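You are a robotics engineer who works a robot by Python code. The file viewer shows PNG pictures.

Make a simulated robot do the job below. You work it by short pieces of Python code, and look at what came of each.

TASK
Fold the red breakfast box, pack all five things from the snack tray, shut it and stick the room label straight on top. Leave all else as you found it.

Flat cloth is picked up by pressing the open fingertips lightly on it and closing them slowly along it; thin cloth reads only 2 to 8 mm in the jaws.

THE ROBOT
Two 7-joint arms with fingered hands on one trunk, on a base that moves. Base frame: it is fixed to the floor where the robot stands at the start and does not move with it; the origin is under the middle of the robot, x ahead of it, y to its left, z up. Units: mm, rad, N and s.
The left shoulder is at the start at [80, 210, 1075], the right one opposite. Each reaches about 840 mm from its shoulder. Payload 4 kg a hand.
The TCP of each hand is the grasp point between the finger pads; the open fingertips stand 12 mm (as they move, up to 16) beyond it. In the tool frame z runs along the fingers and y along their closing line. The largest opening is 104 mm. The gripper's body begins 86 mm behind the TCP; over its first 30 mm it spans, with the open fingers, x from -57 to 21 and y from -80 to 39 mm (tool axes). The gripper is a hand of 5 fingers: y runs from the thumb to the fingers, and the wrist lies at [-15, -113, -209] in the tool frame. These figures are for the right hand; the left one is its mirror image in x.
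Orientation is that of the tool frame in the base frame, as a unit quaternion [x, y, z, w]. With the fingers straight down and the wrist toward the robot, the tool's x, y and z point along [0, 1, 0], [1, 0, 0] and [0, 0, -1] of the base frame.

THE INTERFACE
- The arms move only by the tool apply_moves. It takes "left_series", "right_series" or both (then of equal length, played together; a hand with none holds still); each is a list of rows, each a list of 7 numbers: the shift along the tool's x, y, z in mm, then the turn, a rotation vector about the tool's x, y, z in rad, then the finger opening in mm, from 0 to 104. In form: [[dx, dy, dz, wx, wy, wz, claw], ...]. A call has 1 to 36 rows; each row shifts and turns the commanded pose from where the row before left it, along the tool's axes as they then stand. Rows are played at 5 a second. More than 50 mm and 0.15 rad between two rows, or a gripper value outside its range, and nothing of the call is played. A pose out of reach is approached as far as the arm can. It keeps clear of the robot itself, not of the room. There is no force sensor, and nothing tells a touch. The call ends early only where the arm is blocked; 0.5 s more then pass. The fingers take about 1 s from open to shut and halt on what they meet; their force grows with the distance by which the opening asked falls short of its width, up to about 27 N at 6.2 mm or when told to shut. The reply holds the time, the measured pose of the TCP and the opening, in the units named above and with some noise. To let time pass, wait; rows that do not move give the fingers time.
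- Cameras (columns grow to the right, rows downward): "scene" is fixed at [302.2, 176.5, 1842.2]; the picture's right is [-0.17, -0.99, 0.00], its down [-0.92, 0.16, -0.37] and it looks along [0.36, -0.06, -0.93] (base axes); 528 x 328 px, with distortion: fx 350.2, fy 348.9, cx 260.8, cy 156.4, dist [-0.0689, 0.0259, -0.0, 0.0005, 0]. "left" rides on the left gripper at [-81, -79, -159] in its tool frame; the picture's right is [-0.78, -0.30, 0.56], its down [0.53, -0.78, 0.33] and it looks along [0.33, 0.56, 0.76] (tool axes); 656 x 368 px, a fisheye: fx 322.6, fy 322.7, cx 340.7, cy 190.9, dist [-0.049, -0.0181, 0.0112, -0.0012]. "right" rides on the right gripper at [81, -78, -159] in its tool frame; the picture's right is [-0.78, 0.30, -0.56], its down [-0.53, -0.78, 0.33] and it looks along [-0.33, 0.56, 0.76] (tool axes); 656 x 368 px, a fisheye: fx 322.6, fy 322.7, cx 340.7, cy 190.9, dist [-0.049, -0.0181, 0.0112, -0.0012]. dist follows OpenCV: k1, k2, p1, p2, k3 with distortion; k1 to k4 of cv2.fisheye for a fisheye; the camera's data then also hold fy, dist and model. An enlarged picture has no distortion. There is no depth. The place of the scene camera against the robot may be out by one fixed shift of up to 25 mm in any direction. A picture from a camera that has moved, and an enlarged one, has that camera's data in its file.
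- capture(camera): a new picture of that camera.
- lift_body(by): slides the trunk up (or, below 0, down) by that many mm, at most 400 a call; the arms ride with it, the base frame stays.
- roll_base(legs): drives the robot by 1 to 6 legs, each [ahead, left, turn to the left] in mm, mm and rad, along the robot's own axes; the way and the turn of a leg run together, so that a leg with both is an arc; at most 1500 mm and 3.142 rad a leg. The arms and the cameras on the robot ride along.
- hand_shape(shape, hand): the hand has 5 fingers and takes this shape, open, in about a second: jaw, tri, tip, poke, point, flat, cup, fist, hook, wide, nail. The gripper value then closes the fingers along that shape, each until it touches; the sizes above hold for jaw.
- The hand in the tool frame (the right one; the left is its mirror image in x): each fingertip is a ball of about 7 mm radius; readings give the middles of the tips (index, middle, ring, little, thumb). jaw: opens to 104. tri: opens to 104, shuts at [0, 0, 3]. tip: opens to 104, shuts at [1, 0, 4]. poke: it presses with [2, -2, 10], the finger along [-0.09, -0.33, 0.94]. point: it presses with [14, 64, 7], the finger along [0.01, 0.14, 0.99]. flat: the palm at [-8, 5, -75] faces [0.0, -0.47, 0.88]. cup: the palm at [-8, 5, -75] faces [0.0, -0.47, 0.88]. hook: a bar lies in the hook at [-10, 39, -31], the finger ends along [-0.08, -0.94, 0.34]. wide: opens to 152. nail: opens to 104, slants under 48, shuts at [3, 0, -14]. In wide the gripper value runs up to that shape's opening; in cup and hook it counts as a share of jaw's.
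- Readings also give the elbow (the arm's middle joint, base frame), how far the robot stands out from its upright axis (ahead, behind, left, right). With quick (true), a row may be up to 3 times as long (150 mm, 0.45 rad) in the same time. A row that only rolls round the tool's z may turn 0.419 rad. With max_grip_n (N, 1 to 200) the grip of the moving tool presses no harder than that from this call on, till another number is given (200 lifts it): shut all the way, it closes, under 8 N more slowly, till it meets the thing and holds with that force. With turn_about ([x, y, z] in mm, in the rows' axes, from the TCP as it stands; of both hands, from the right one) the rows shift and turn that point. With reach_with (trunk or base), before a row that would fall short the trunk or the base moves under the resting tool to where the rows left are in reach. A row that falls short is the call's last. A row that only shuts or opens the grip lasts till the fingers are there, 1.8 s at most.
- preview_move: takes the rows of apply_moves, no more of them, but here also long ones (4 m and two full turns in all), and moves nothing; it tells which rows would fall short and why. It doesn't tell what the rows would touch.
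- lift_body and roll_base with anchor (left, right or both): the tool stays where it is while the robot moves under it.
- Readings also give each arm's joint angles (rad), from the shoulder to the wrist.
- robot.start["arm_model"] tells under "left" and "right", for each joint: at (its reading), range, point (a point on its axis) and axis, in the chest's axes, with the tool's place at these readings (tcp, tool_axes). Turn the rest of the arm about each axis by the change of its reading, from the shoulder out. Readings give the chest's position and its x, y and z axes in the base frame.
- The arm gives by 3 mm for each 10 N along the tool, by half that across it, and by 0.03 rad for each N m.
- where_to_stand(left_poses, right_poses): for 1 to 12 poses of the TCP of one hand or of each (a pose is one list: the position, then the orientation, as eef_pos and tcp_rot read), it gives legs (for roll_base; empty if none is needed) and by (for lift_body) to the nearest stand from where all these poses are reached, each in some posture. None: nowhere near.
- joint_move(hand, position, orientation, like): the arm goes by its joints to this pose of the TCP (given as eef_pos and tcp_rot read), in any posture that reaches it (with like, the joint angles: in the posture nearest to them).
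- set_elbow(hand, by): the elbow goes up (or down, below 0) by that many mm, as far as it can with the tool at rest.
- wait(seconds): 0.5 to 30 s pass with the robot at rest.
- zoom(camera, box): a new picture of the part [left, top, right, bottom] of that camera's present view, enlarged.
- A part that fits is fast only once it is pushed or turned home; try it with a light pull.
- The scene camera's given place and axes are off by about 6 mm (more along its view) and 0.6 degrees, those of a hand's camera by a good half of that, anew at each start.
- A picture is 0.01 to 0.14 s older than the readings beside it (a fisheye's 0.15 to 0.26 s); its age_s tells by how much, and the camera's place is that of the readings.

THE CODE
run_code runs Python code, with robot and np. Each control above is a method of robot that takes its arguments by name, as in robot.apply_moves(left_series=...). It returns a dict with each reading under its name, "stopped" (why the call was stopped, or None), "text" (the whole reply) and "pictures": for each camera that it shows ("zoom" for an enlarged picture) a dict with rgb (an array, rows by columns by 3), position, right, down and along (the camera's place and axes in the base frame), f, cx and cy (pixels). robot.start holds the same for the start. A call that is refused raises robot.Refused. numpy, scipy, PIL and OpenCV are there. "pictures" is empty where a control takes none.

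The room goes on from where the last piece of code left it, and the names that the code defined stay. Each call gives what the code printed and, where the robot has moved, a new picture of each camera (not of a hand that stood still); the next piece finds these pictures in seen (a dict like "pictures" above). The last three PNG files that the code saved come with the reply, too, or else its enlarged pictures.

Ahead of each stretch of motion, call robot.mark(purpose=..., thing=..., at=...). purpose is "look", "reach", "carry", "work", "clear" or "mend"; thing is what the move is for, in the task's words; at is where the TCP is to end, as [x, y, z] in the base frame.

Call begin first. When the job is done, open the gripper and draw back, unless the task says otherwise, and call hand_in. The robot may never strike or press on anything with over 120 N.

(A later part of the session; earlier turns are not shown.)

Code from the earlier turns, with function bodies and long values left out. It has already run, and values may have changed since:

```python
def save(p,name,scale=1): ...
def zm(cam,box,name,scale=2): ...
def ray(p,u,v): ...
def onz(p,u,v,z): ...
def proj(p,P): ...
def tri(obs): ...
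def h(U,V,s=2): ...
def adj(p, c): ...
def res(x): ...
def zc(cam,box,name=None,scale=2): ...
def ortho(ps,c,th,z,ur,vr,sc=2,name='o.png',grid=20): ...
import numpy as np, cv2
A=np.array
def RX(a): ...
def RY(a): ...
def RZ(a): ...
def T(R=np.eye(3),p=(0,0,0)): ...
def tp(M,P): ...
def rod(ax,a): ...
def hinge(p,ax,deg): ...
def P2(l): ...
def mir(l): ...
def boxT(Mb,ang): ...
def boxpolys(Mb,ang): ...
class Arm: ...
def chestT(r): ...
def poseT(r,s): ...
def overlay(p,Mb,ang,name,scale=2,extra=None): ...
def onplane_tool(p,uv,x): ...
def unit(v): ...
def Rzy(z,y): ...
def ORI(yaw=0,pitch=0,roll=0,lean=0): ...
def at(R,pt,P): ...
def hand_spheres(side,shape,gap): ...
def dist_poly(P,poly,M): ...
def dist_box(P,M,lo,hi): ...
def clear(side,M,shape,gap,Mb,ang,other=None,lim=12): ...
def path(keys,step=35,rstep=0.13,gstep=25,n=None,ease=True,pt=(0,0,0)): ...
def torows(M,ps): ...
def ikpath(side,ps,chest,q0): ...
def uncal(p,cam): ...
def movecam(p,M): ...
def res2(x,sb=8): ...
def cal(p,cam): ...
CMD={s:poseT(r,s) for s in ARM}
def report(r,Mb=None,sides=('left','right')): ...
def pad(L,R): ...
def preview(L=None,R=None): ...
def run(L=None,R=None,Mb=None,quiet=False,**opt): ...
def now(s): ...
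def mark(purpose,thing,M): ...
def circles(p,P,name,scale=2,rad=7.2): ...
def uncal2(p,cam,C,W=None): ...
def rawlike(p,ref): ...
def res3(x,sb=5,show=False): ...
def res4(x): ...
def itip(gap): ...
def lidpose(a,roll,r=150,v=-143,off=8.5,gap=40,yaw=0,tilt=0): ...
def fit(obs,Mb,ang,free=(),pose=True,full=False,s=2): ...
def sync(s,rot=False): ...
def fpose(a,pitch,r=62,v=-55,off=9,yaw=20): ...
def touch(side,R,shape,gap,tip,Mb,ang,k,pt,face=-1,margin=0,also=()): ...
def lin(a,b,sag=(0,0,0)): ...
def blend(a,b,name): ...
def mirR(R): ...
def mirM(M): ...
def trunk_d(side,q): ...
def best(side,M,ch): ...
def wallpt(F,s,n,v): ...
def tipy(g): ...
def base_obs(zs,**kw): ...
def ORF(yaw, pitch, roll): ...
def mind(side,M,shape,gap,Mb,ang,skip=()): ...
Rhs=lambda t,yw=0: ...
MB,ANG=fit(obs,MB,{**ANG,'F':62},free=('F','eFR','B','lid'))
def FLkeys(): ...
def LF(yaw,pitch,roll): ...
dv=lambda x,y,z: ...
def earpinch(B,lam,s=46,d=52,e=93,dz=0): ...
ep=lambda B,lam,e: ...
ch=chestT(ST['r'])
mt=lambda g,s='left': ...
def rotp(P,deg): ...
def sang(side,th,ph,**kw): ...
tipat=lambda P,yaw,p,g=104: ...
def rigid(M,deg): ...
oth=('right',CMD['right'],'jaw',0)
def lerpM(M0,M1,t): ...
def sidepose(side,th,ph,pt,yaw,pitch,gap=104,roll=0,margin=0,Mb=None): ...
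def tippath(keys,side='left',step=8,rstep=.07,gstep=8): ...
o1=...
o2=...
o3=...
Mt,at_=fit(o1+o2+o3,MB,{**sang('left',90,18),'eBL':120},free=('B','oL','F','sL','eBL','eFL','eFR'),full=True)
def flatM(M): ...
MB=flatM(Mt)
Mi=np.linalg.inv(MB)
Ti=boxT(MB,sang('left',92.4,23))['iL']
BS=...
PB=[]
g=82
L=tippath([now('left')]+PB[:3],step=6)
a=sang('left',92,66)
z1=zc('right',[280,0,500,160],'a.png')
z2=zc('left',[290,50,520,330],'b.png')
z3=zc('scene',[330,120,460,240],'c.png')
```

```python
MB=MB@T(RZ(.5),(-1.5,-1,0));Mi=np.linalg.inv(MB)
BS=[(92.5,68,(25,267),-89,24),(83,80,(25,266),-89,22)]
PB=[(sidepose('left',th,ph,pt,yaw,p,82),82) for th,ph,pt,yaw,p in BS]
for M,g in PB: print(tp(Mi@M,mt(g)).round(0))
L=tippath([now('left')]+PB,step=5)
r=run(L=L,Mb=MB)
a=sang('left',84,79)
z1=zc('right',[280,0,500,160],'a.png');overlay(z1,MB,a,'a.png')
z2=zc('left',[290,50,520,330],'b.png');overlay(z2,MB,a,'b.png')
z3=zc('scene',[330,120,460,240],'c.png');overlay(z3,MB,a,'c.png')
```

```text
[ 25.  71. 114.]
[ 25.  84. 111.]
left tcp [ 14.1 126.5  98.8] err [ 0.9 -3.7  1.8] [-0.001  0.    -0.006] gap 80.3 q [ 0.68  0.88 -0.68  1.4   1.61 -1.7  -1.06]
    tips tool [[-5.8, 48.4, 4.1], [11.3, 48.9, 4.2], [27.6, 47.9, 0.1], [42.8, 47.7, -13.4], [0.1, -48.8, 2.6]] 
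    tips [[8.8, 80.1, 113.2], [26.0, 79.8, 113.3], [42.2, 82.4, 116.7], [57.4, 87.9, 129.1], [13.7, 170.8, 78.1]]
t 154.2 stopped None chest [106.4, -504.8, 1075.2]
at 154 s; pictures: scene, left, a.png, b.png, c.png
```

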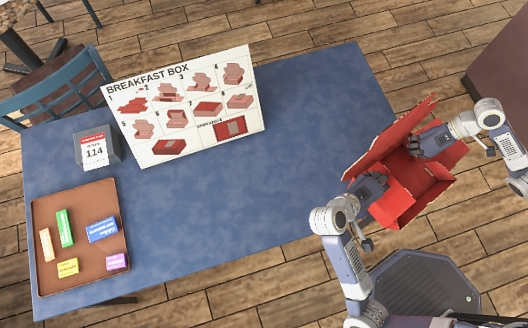

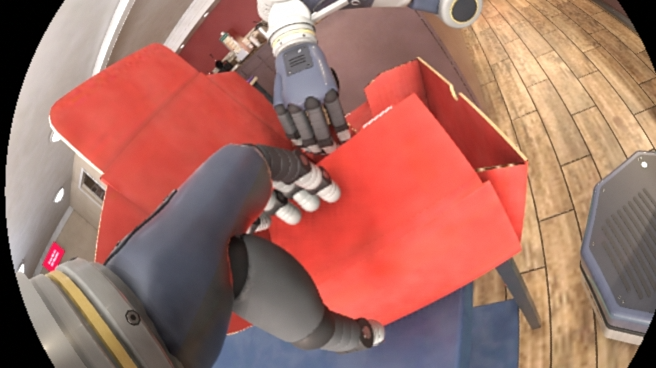

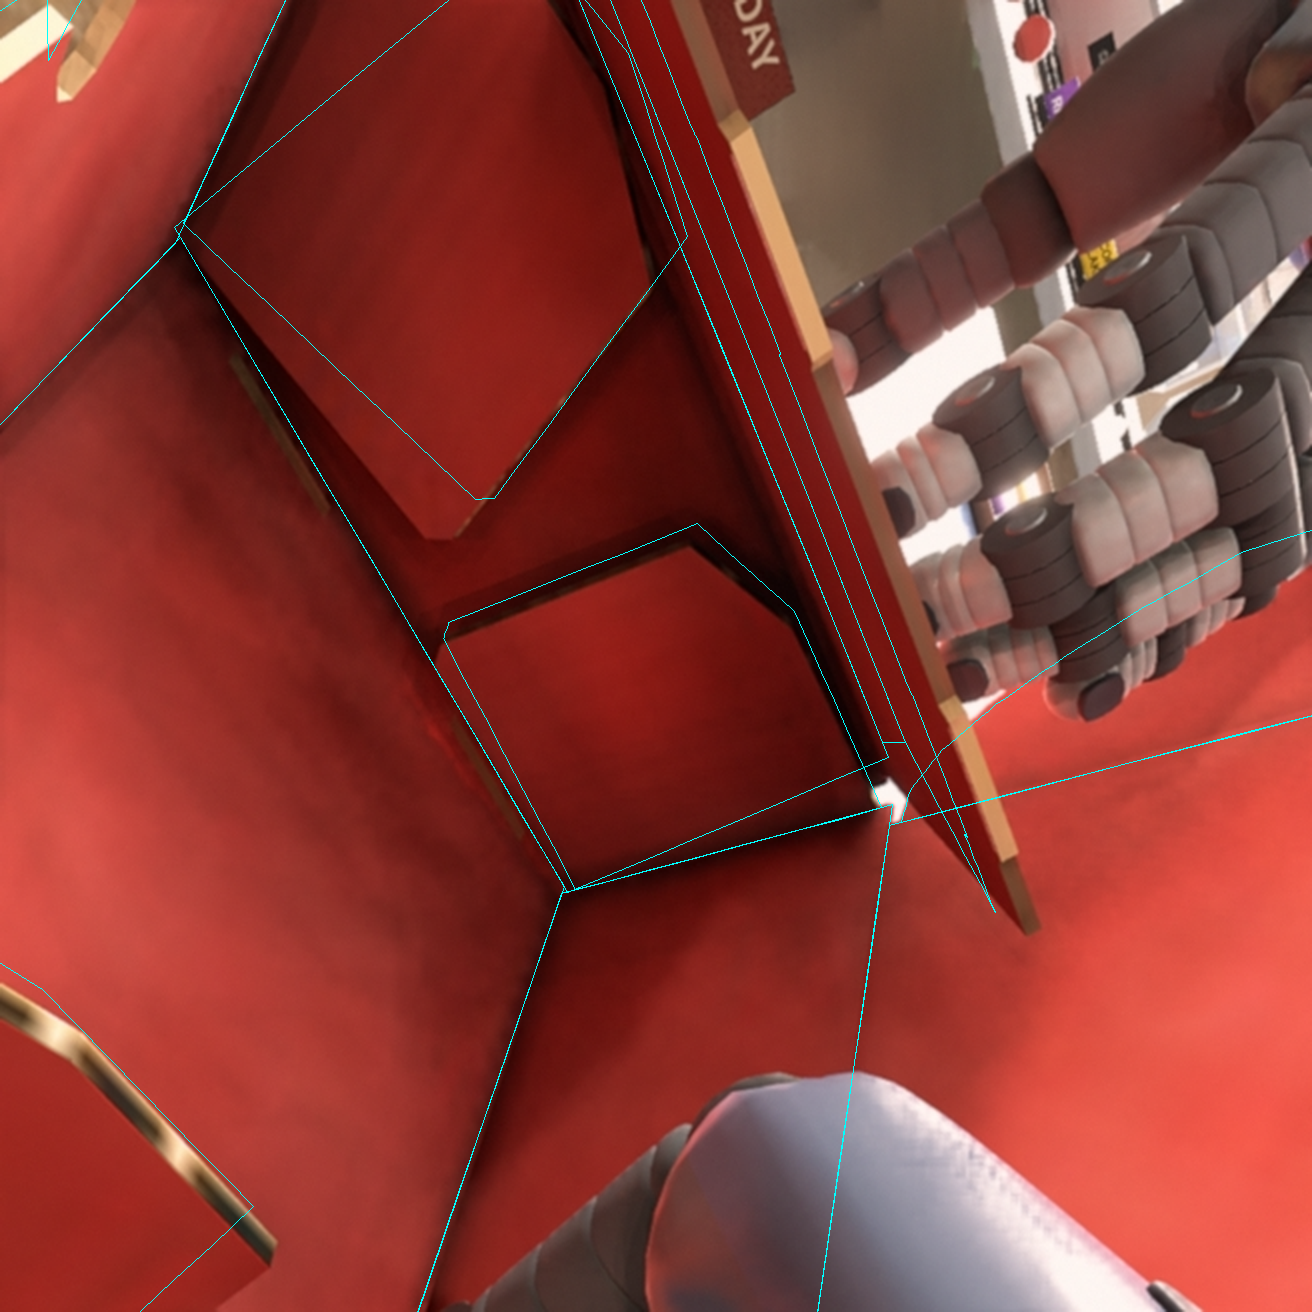

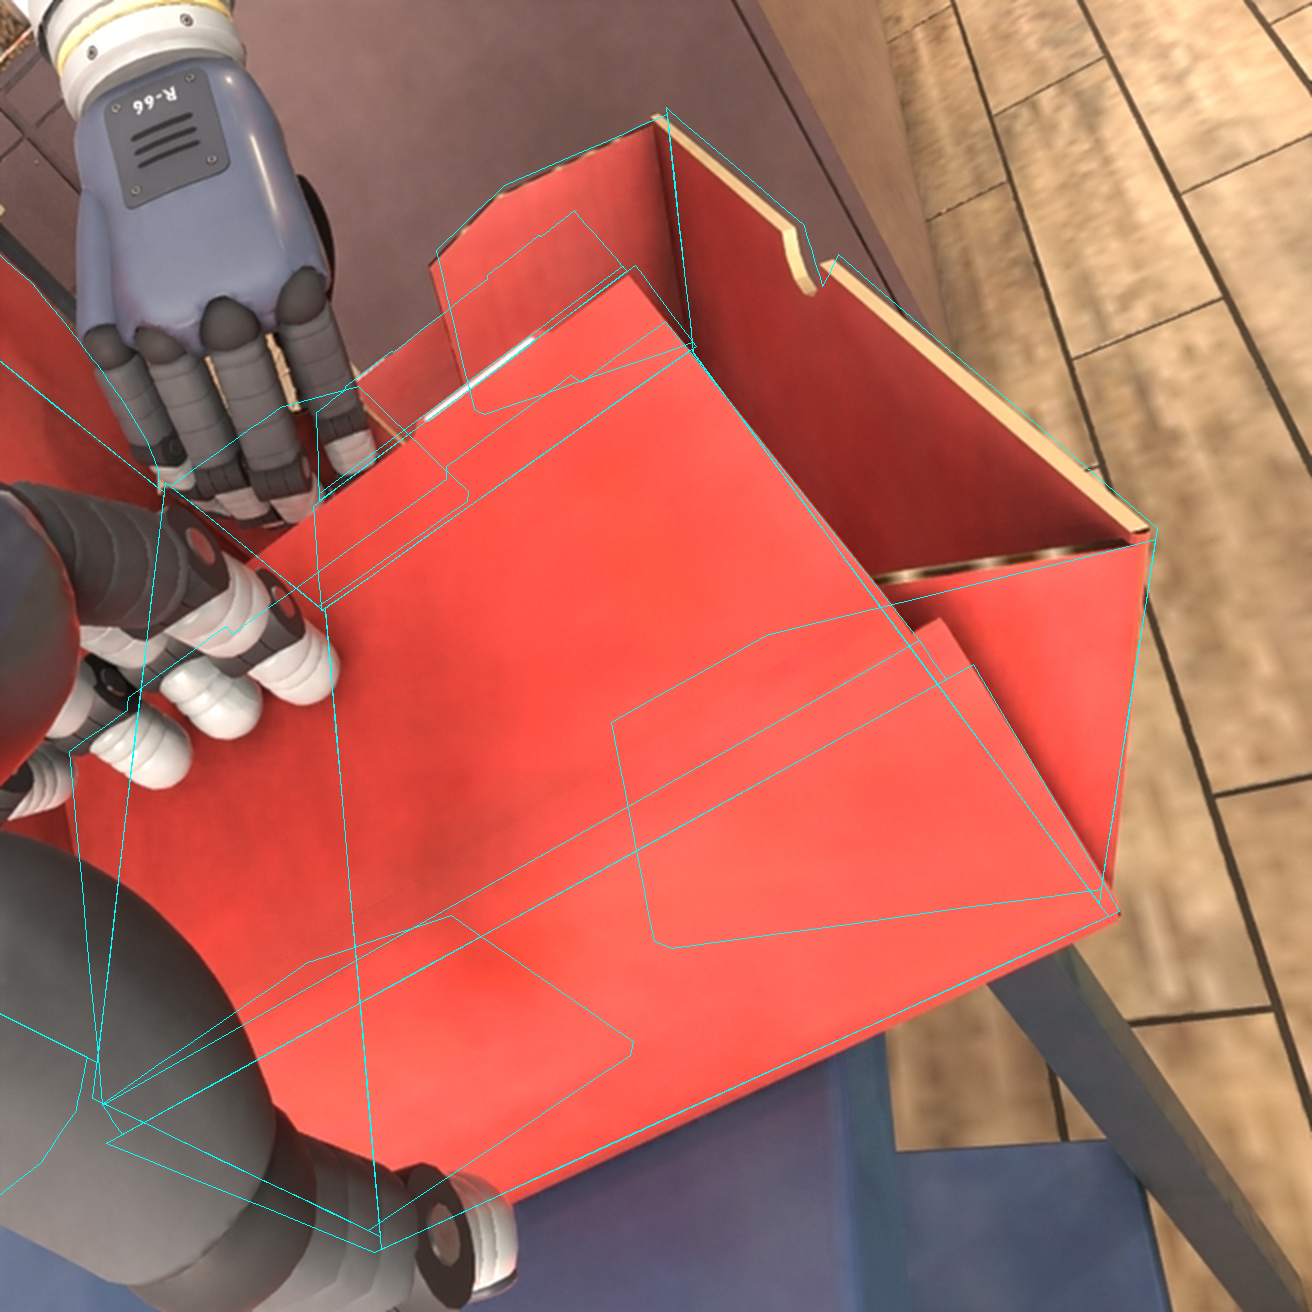

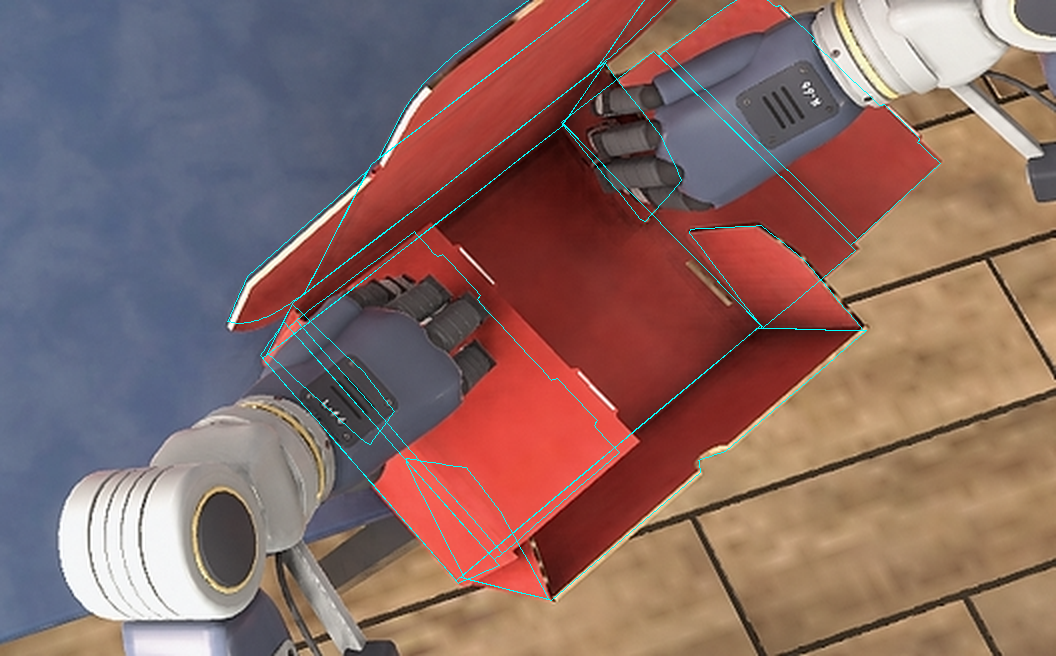

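```python
o1=base_obs(z1,eBL1=(690,545),eBL0=(437,645),eFL1=(650,272),eFL0=(443,538),eFR1=(274,1253),eFR2=(66,1042))+[(z1,'base',(79.6,121,3),(566,900)),(z1,'base',(-79.6,121,3),(180,250)),(z1,'iL',(76.2,292.7,1.5),(1033,930))]
o2=base_obs(z2,FL=(1141,531),FR=(657,118),nL=(829,262),nR=(790,230))+[(z2,'iL',(-76.2,292.7,0),(630,274)),(z2,'oL',(-83,207.2,0),(940,618)),(z2,'base',(-83,126.5,0),(1119,918))]
o3=base_obs(z3,iRn=(941,161),FL=(556,600),FR=(866,327),sRn=(709,283),oRn=(859,248),dL2=(229,328))+[(z3,'iL',(76.2,292.7,1.5),(435,227)),(z3,'iL',(-76.2,292.7,1.5),(639,440))]
Mt,at_=fit(o1+o2+o3,MB,{**sang('left',90,64),'eFL':108},free=('B','oL','F','sL','iL','eBL','eFL','eFR'))
Ti=boxT(Mt,at_)['iL'];print(tp(np.linalg.inv(Ti),tp(poseT(r,'left'),A(r['left_fingertips']))).round(1))
Te=boxT(Mt,at_)['eFL'];print(tp(np.linalg.inv(Mt)@Te,(-156.3,175,1.5)).round(1),tp(np.linalg.inv(Ti)@Te,(-156.3,175,1.5)).round(1))
```

```text
fit [-0.  -0.4  0.2] {'B': np.float64(85.2), 'oL': np.float64(91.8), 'F': np.float64(68.5), 'sL': np.float64(29.6), 'iL': np.float64(36.8), 'eBL': np.float64(99.9), 'eFL': np.float64(109.6), 'eFR': np.float64(95.2)}  res [0.1, -0.7, 0.1, 0.8, 0.2, 0.9, -0.3, -0.6, -1.6, -0.1, -1.1, -0.6, -1.1, -2.6, 0.0, -0.3, -0.1, 0.3, 0.1, -0.3, 0.3, -2.4, -0.3, -1.0, 0.9, -0.4, 0.2, -0.9, 0.0, -0.0, 1.3, -0.5, 0.1, -0.1, -3.2, -1.7, -0.8, -0.3, -0.9, -1.3, -1.4, 0.0, 1.1, -1.6, -2.7, -4.9, -0.9, -0.5]
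[[  9.1 259.2  -6.9]
 [ 26.2 259.5  -6.8]
 [ 42.5 258.4 -11. ]
 [ 57.7 258.  -24.5]
 [ 14.2 161.9  -7.8]]
[-62.8 105.   89.5] [-62.8 227.5   6. ]
at 154 s; pictures: none, as the robot has not moved
```

```python
MB=flatM(Mt);Mi=np.linalg.inv(MB)
BS=[(89,82,(25,260),-89,21),(87,98,(24,260),-89,19)]
PB=[(sidepose('left',th,ph,pt,yaw,p,82,margin=-1.5),82) for th,ph,pt,yaw,p in BS]
for M,g in PB: print(tp(Mi@M,mt(g)).round(0))
L=tippath([now('left')]+PB,step=5)
r=run(L=L,Mb=MB)
a=sang('left',87,98,F=82,eFL=108)
z1=zc('right',[260,0,500,160],'a.png');overlay(z1,MB,a,'a.png')
z2=zc('left',[290,20,540,320],'b.png');overlay(z2,MB,a,'b.png')
z3=zc('scene',[330,120,460,240],'c.png');overlay(z3,MB,a,'c.png')
```

```text
[ 25.  78. 102.]
[24. 78. 90.]
left tcp [ 13.7 122.7  78.4] err [ 1.5 -2.2 -0.1] [-0.013 -0.004  0.   ] gap 80.5 q [ 0.69  0.86 -0.73  1.42  1.57 -1.66 -1.07]
    tips tool [[-5.8, 48.4, 4.1], [11.4, 49.8, 4.1], [27.6, 47.9, 0.1], [42.8, 47.7, -13.4], [0.1, -48.8, 2.6]] 
    tips [[8.6, 75.7, 90.9], [25.9, 74.6, 91.4], [42.0, 78.1, 94.6], [57.1, 83.1, 107.3], [13.0, 167.8, 59.5]]
t 155.9 stopped None chest [106.2, -504.9, 1074.7]
at 157 s; pictures: scene, left, a.png, b.png, c.png
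```

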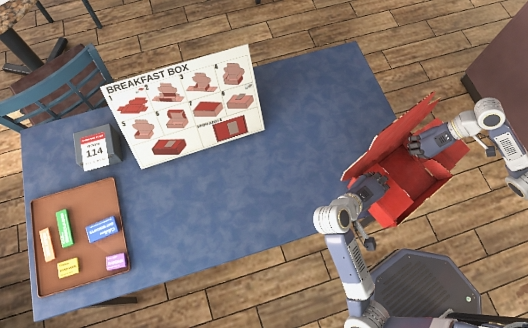

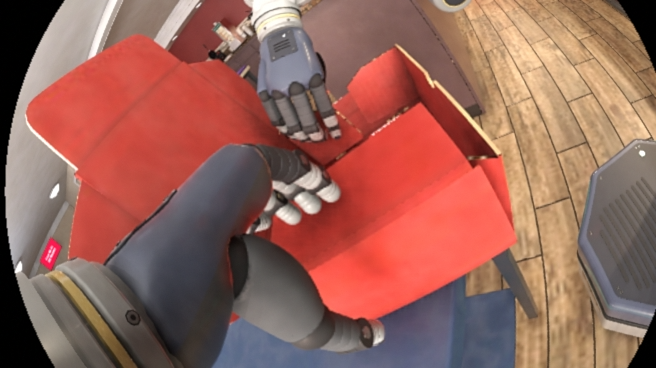

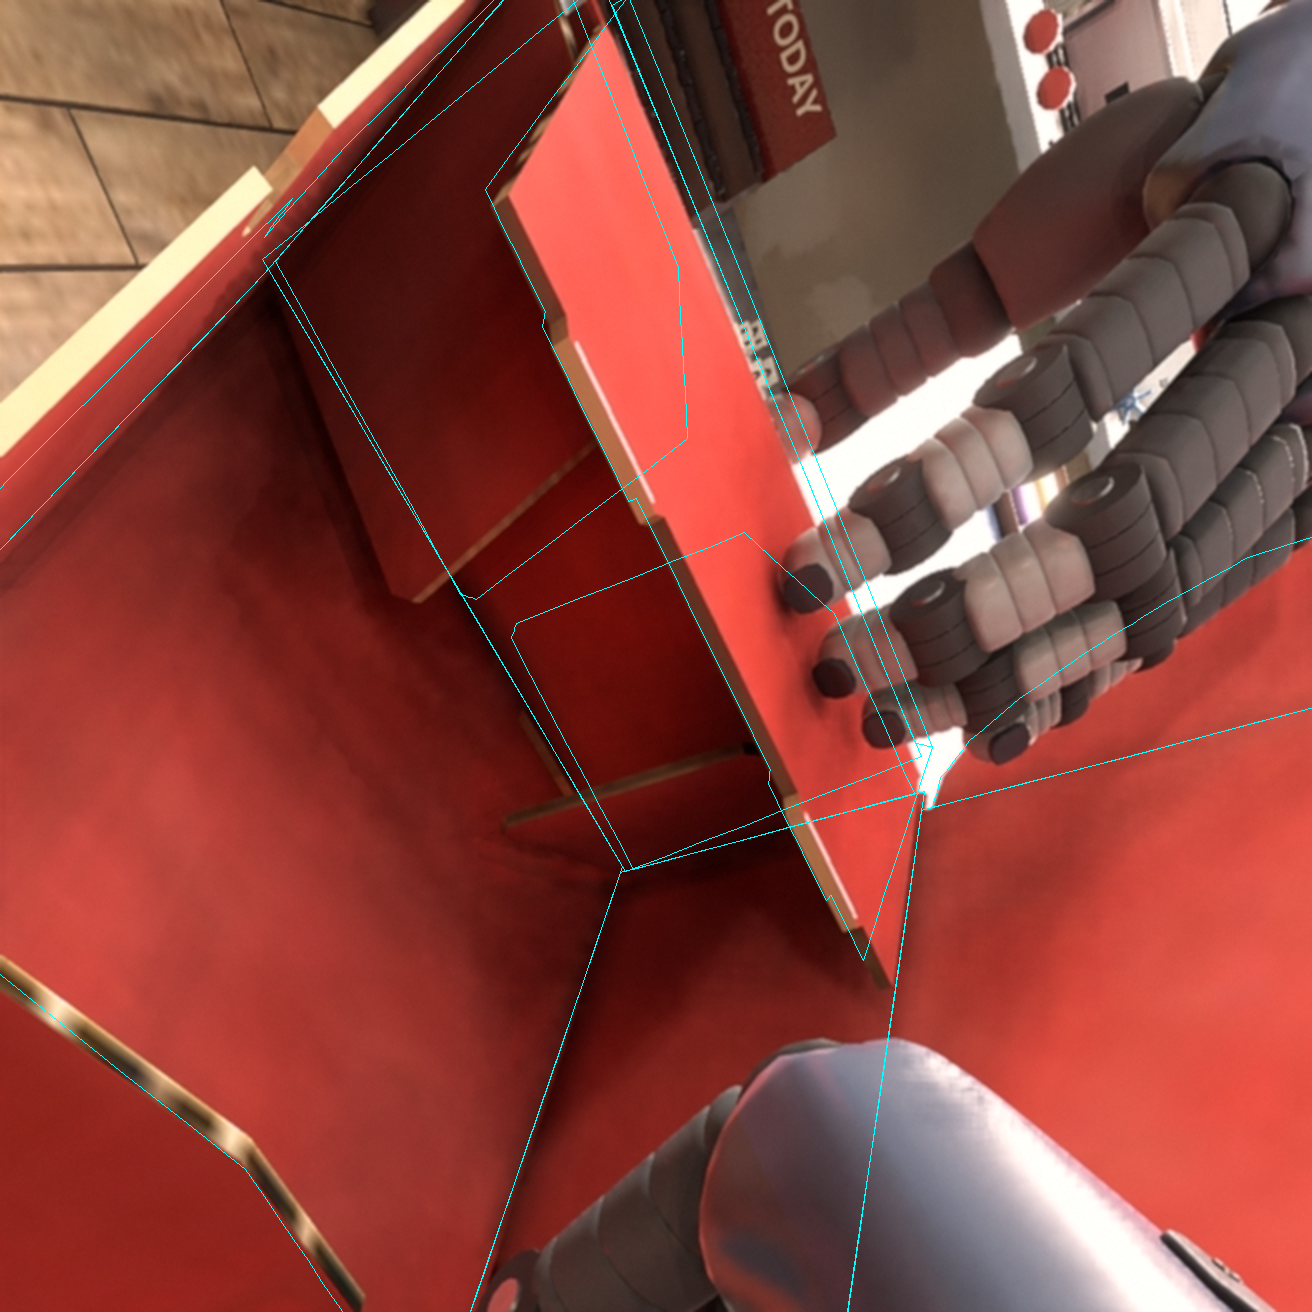

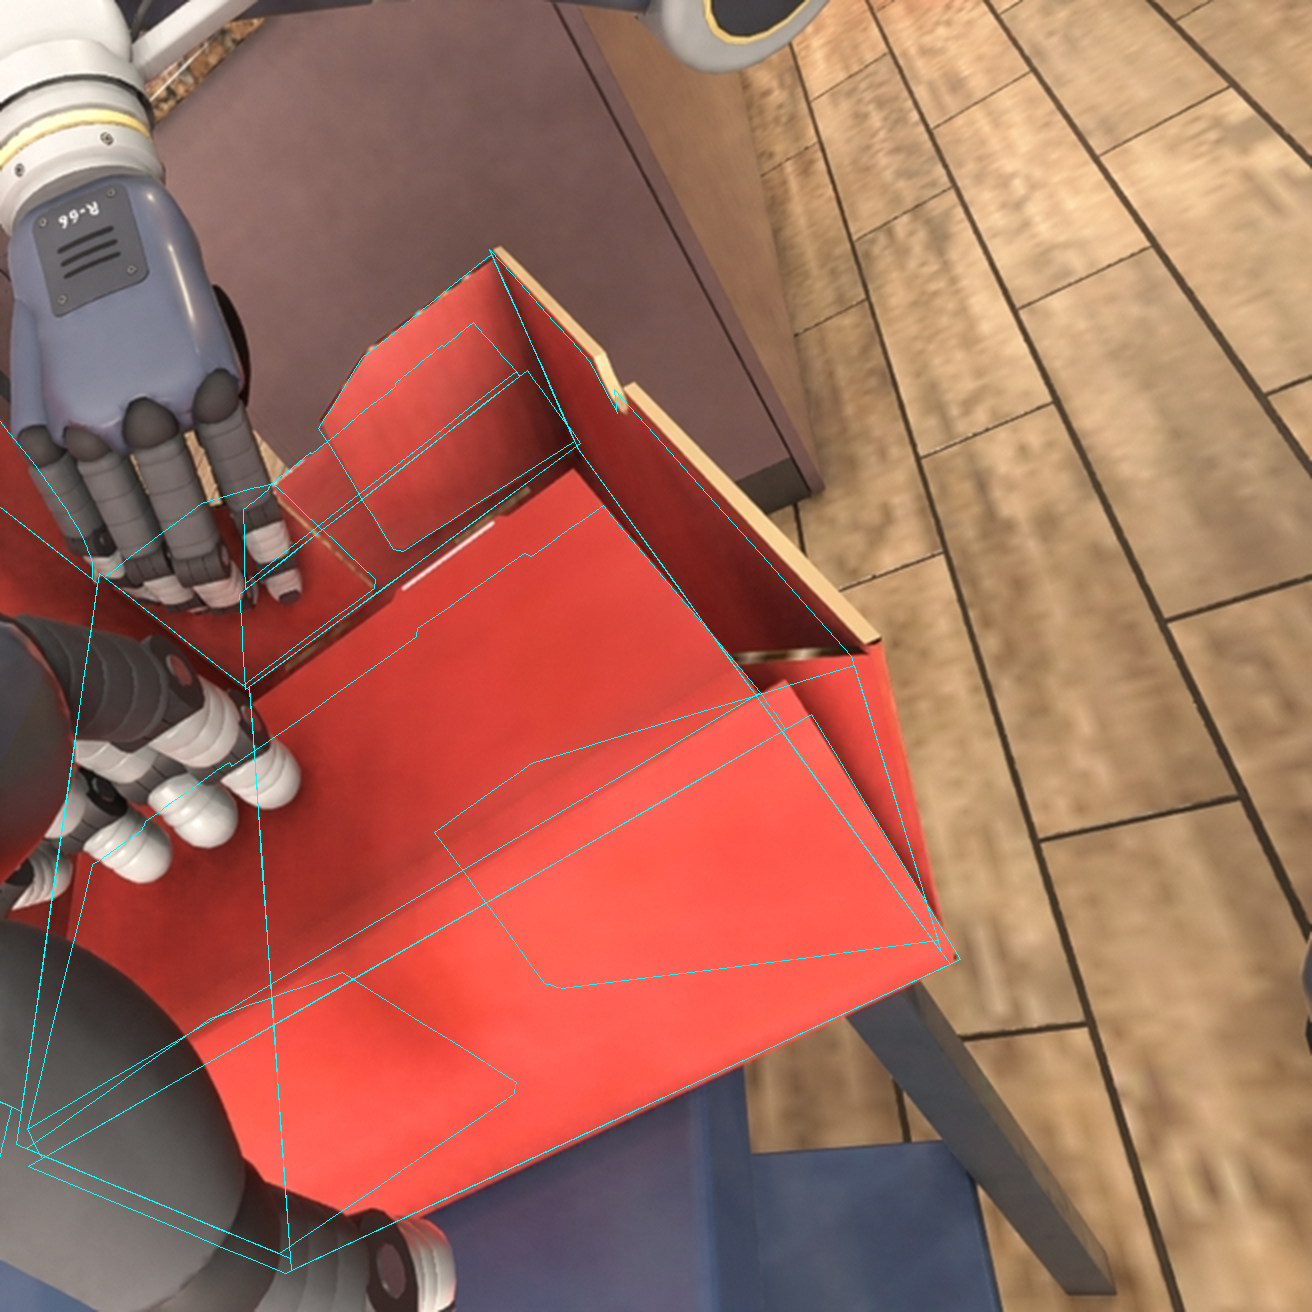

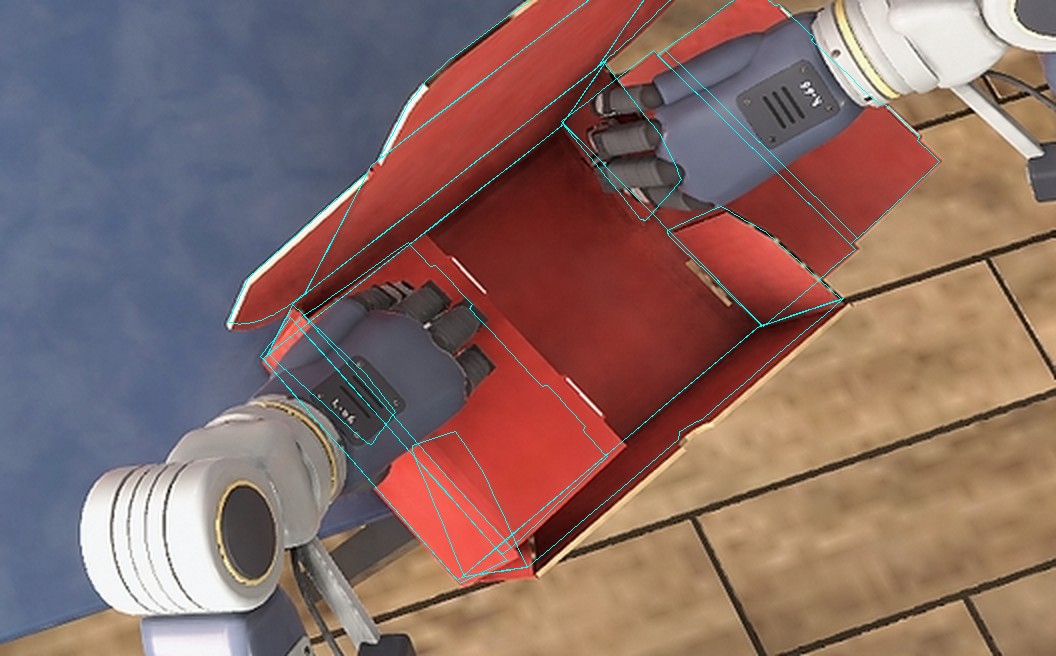

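```python
o1=base_obs(z1,eBL1=(748,750),eBL0=(505,825),eFL0=(410,601),eFR2=(245,1143),nR=(262,180),nL=(325,117))+[(z1,'base',(79.6,121,3),(622,876)),(z1,'iL',(76.2,292.7,1.5),(886,985)),(z1,'iL',(-76.2,292.7,1.5),(500,199))]
o2=base_obs(z2,FL=(873,640),FR=(497,249),nL=(630,386),nR=(601,354))+[(z2,'iL',(-76.2,292.7,0),(576,468)),(z2,'oL',(-83,207.2,0),(787,679)),(z2,'base',(-83,126.5,0),(958,962))]
o3=base_obs(z3,iRn=(941,161),FL=(538,576),FR=(848,304),sRn=(709,283),oRn=(859,248),dL2=(229,328))+[(z3,'iL',(76.2,292.7,1.5),(426,234)),(z3,'iL',(-76.2,292.7,1.5),(625,446))]
Mt,at_=fit(o1+o2+o3,MB,{**sang('left',93,90),'eFL':128,'eBL':150,'F':80},free=('B','oL','F','sL','iL','eBL','eFL','eFR'))
Ti=boxT(Mt,at_)['iL'];print(tp(np.linalg.inv(Ti),tp(poseT(r,'left'),A(r['left_fingertips']))).round(1))
for e,sg in(('eFL',-1),('eBL',1)):
    Te=boxT(Mt,at_)[e];print(e,tp(np.linalg.inv(Mt)@Te,(sg*156.3,175,1.5)).round(1),tp(np.linalg.inv(Ti)@Te,(sg*156.3,175,1.5)).round(1))
z4=zc('left',[440,120,530,210],'b.png')
z5=zc('right',[400,40,480,120],'a.png')
```

```text
fit [-0.1 -0.5  0. ] {'B': np.float64(84.6), 'oL': np.float64(93.8), 'F': np.float64(79.6), 'sL': np.float64(31.4), 'iL': np.float64(56.7), 'eBL': np.float64(135.1), 'eFL': np.float64(127.3), 'eFR': np.float64(97.2)}  res [-0.7, 0.1, -0.4, -0.0, 0.1, -0.6, -1.0, -0.2, 0.9, -1.0, 0.1, 0.4, -0.3, -1.5, -0.8, -0.3, -0.8, -1.7, 0.3, 0.7, 0.5, -2.1, -0.4, -1.1, 0.3, -0.1, -0.0, -0.9, -0.2, 0.2, 1.5, 0.5, 0.4, -0.5, -2.4, -2.3, 0.4, -0.8, -0.5, -1.6, -1.0, -0.4, 0.5, -2.9, -1.4, -2.3, -0.6, -1.1]
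[[  8.8 253.8  -2.5]
 [ 26.  254.8  -3.1]
 [ 42.1 251.3  -6.2]
 [ 57.2 245.9 -18.7]
 [ 13.3 162.8  31.9]]
eFL [-53.7  90.9  83. ] [-53.7 239.3   5.9]
eBL [51.4 85.5 79.8] [ 51.4 244.8   8.8]
at 157 s; pictures: b.png, a.png
```

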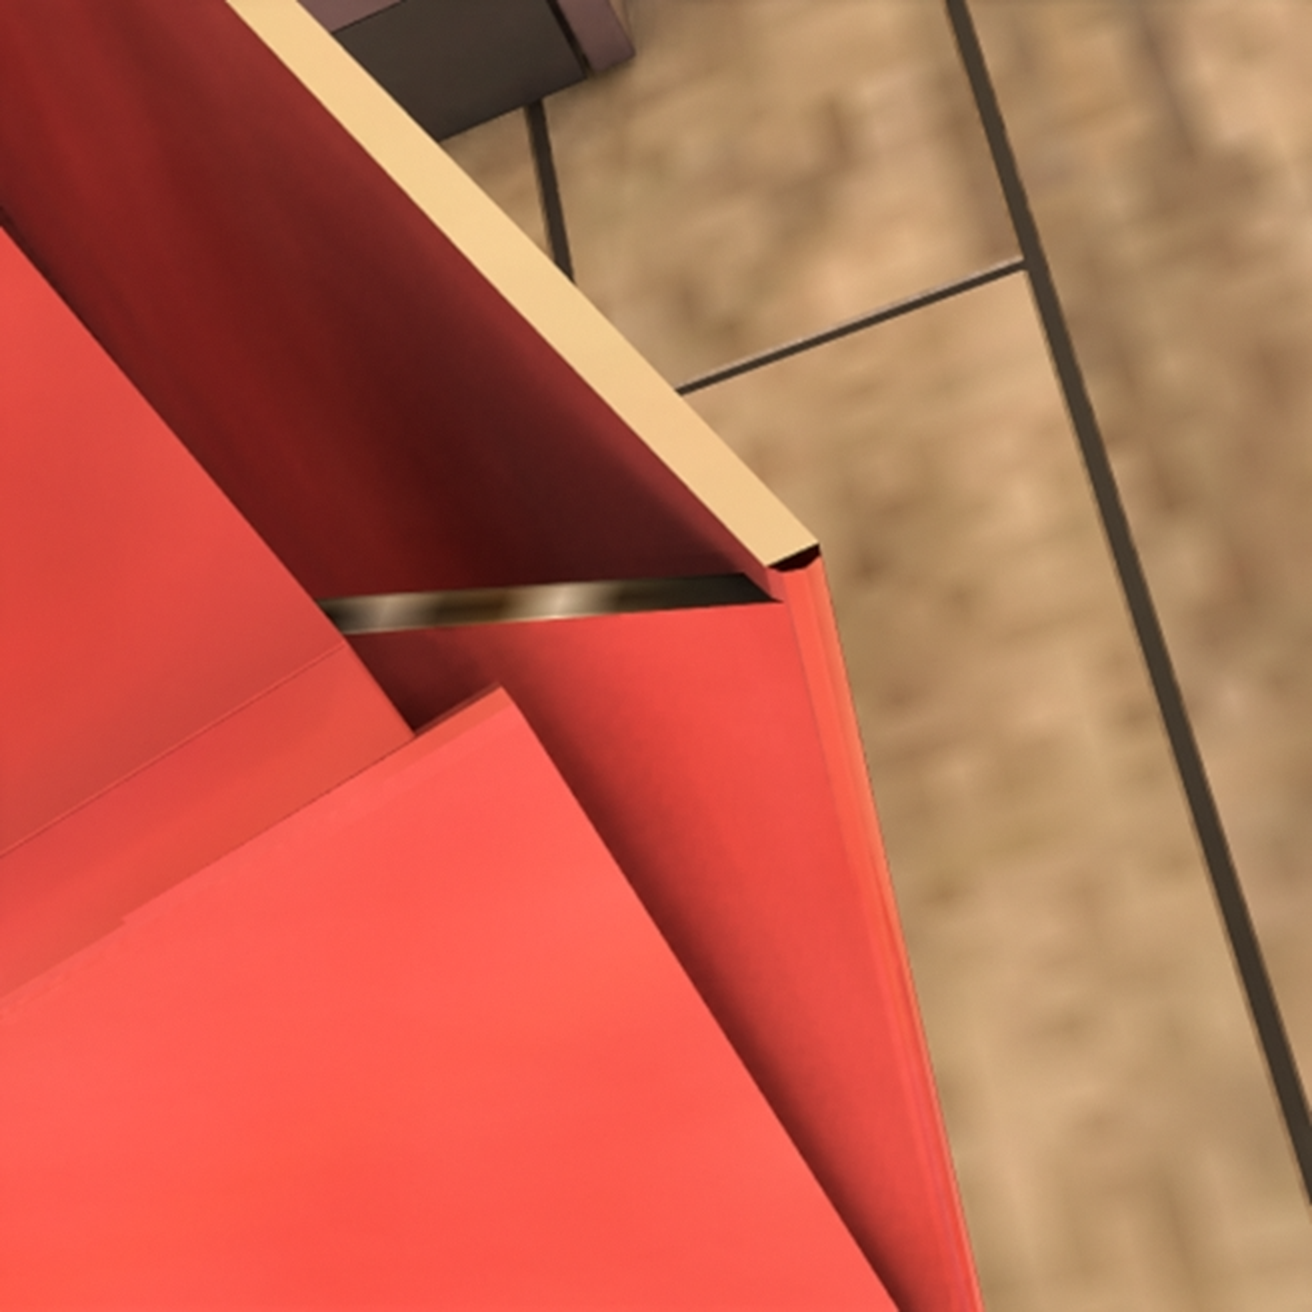

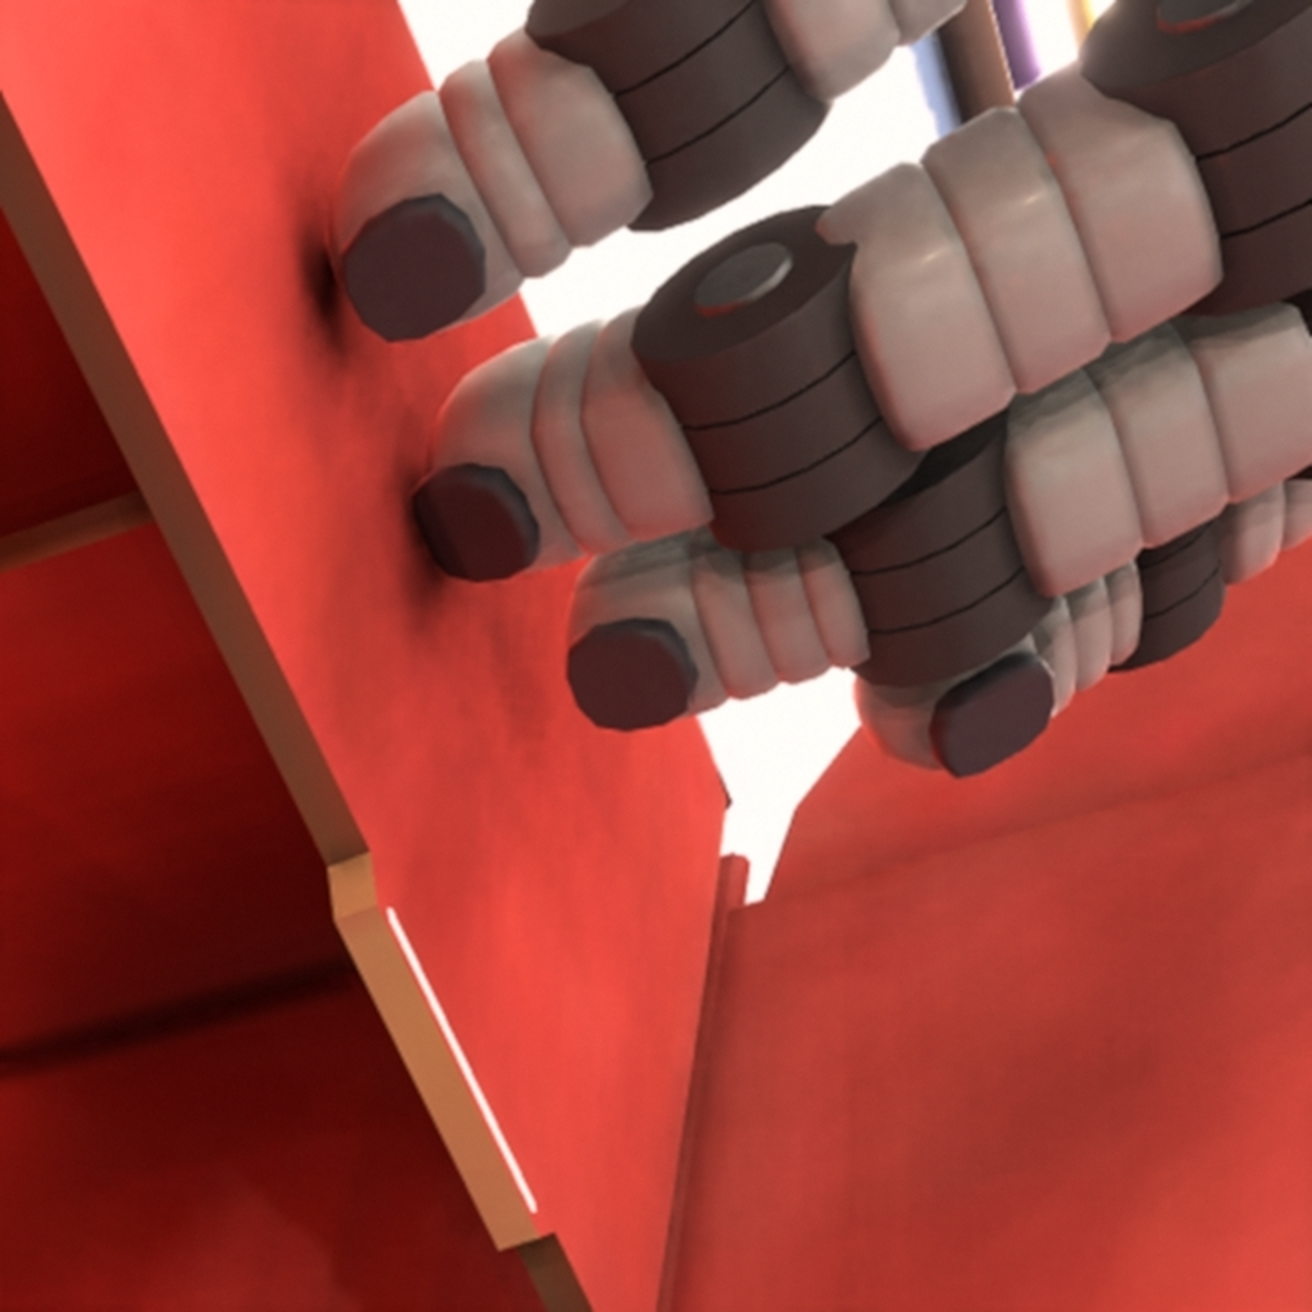

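```python
MB=flatM(Mt);Mi=np.linalg.inv(MB)
M0=CMD['left']
L=[(dv(0,3.5*k,.7*k)@M0,82) for k in (1,2,3,4)]
r=run(L=L,Mb=MB)
a={**ANG,'oL':86,'sL':80,'iL':10,'F':80,'eFL':112,'eBL':98}
z1=zc('right',[260,0,500,160],'a.png');overlay(z1,MB,a,'a.png')
z2=zc('left',[290,20,540,320],'b.png');overlay(z2,MB,a,'b.png')
```

```text
left tcp [ 13.7 135.9  83.4] err [ 1.3 -3.5  2.1] [-0.007 -0.003  0.002] gap 78.8 q [ 0.71  0.87 -0.72  1.41  1.58 -1.69 -1.08]
    tips tool [[-5.8, 48.4, 4.1], [11.0, 45.6, 3.7], [27.6, 47.9, 0.1], [42.8, 47.7, -13.4], [0.1, -48.8, 2.6]] 
    tips [[8.7, 88.8, 95.6], [25.5, 91.9, 95.1], [42.1, 91.2, 99.3], [57.1, 96.2, 112.0], [13.0, 181.1, 64.8]]
t 157.9 stopped None chest [106.3, -505.1, 1074.8]
at 158 s; pictures: scene, left, a.png, b.png
```

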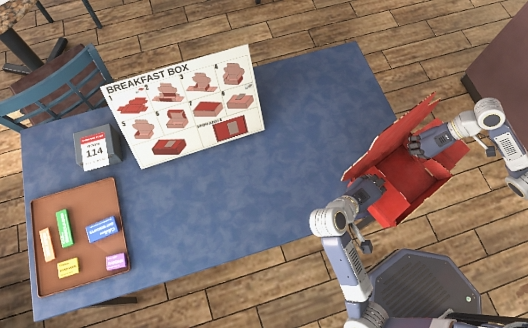

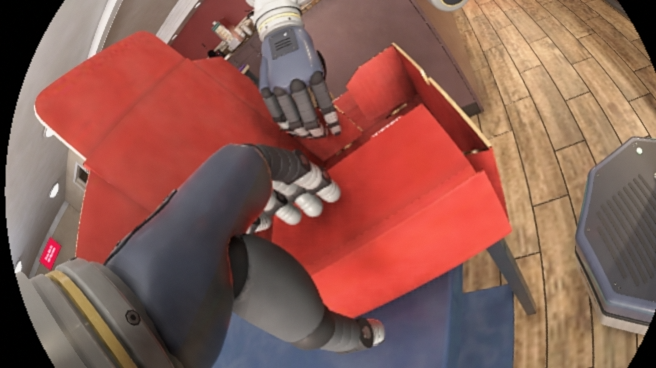

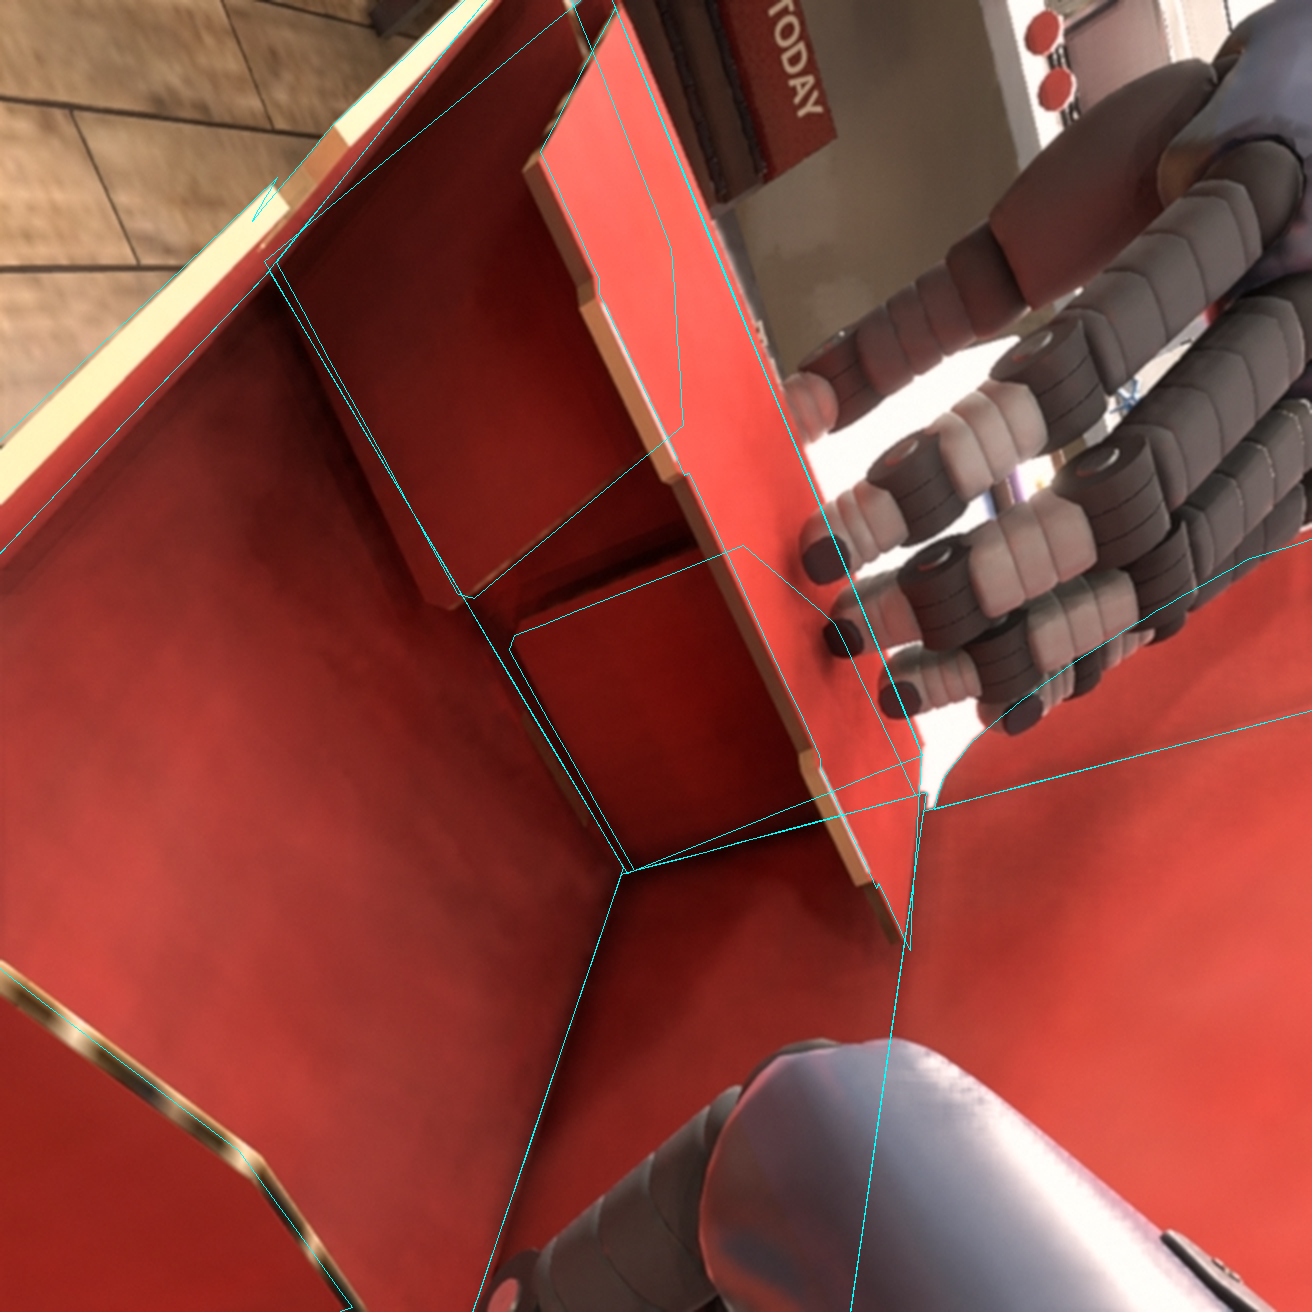

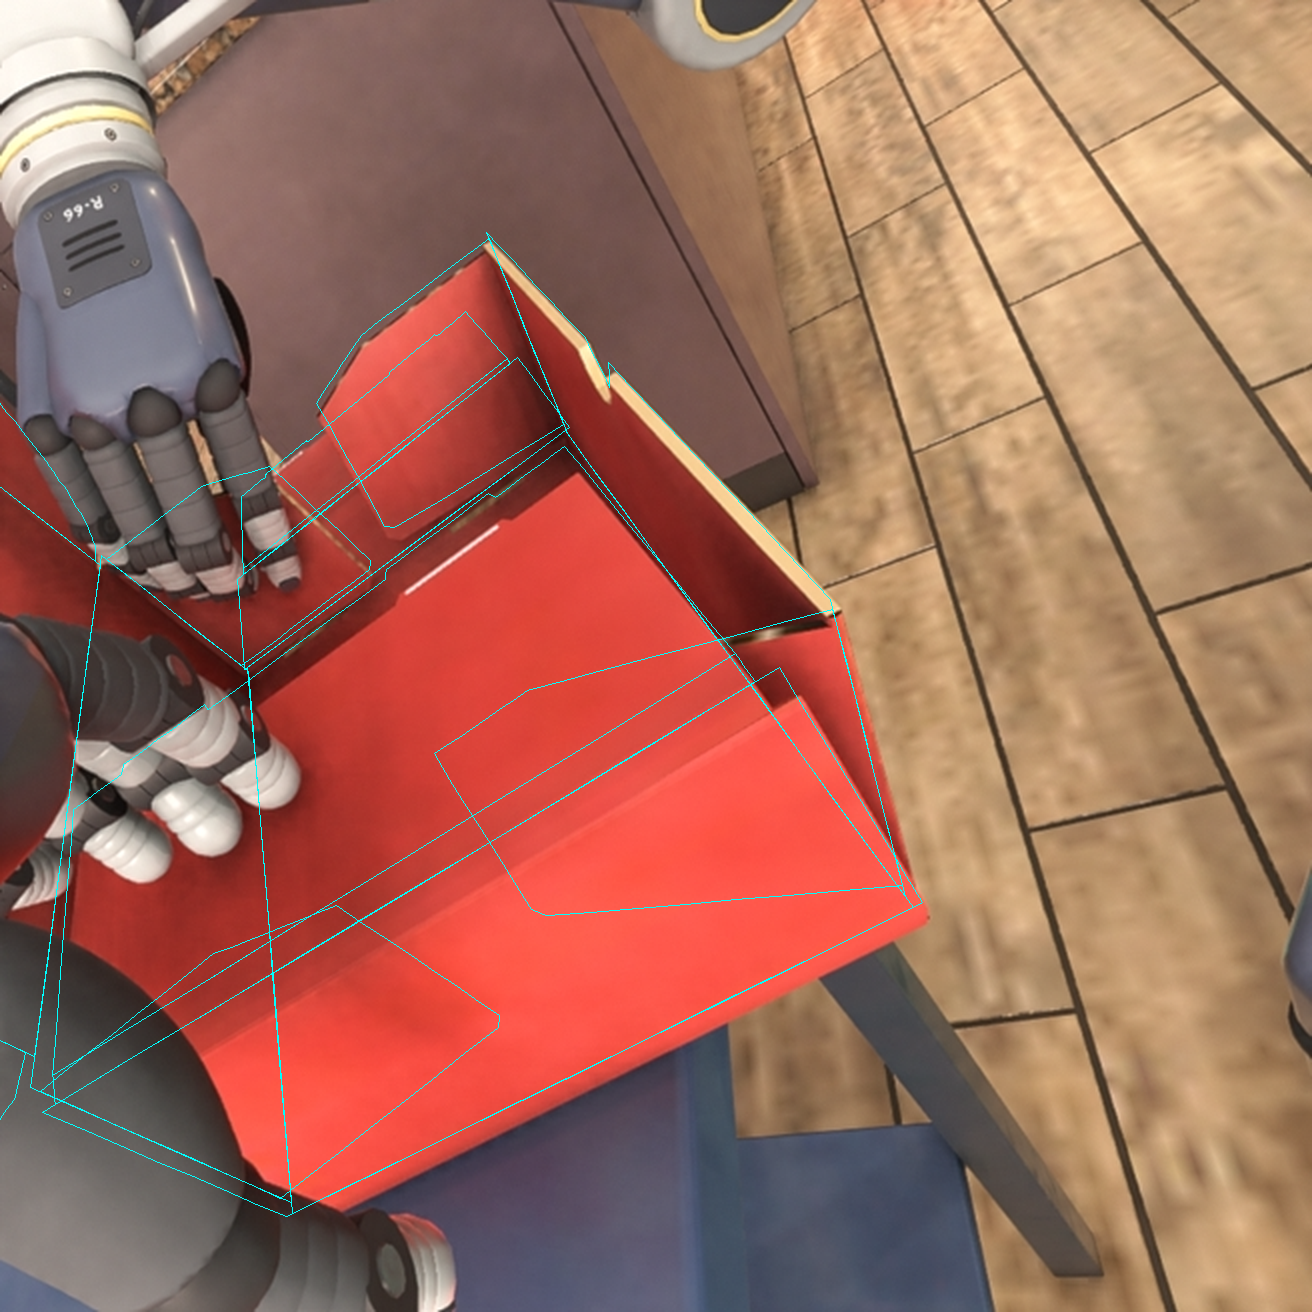

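```python
print(tp(Mi@CMD['left'],mt(82)).round(1))
K=[(tipat((24,89.5,84),-89,17,82),82),(tipat((24,89,73),-89,14,82),82)]
L=tippath([now('left')]+K,step=4)
r=run(L=L,Mb=MB)
a={**ANG,'oL':85,'sL':85,'iL':30,'F':88,'eFL':108,'eBL':92}
z1=zc('right',[260,0,500,160],'a.png');overlay(z1,MB,a,'a.png')
z2=zc('left',[290,20,540,320],'b.png');overlay(z2,MB,a,'b.png')
```

```text
[24.2 92.9 93.2]
left tcp [ 13.7 130.2  74.8] err [ 1.5 -6.1  9.5] [-0.032 -0.009 -0.006] gap 82.5 q [ 0.7   0.88 -0.75  1.42  1.53 -1.68 -1.07]
    tips tool [[-5.8, 49.4, 4.6], [10.9, 53.5, 2.9], [27.6, 47.9, 0.1], [42.8, 47.7, -13.4], [0.1, -48.8, 2.6]] 
    tips [[8.4, 81.4, 83.8], [25.1, 78.1, 86.7], [41.7, 84.4, 88.0], [56.7, 88.5, 101.1], [13.4, 176.4, 59.0]]
t 159.6 stopped None chest [105.2, -505.9, 1073.8]
at 160 s; pictures: scene, left, a.png, b.png
```

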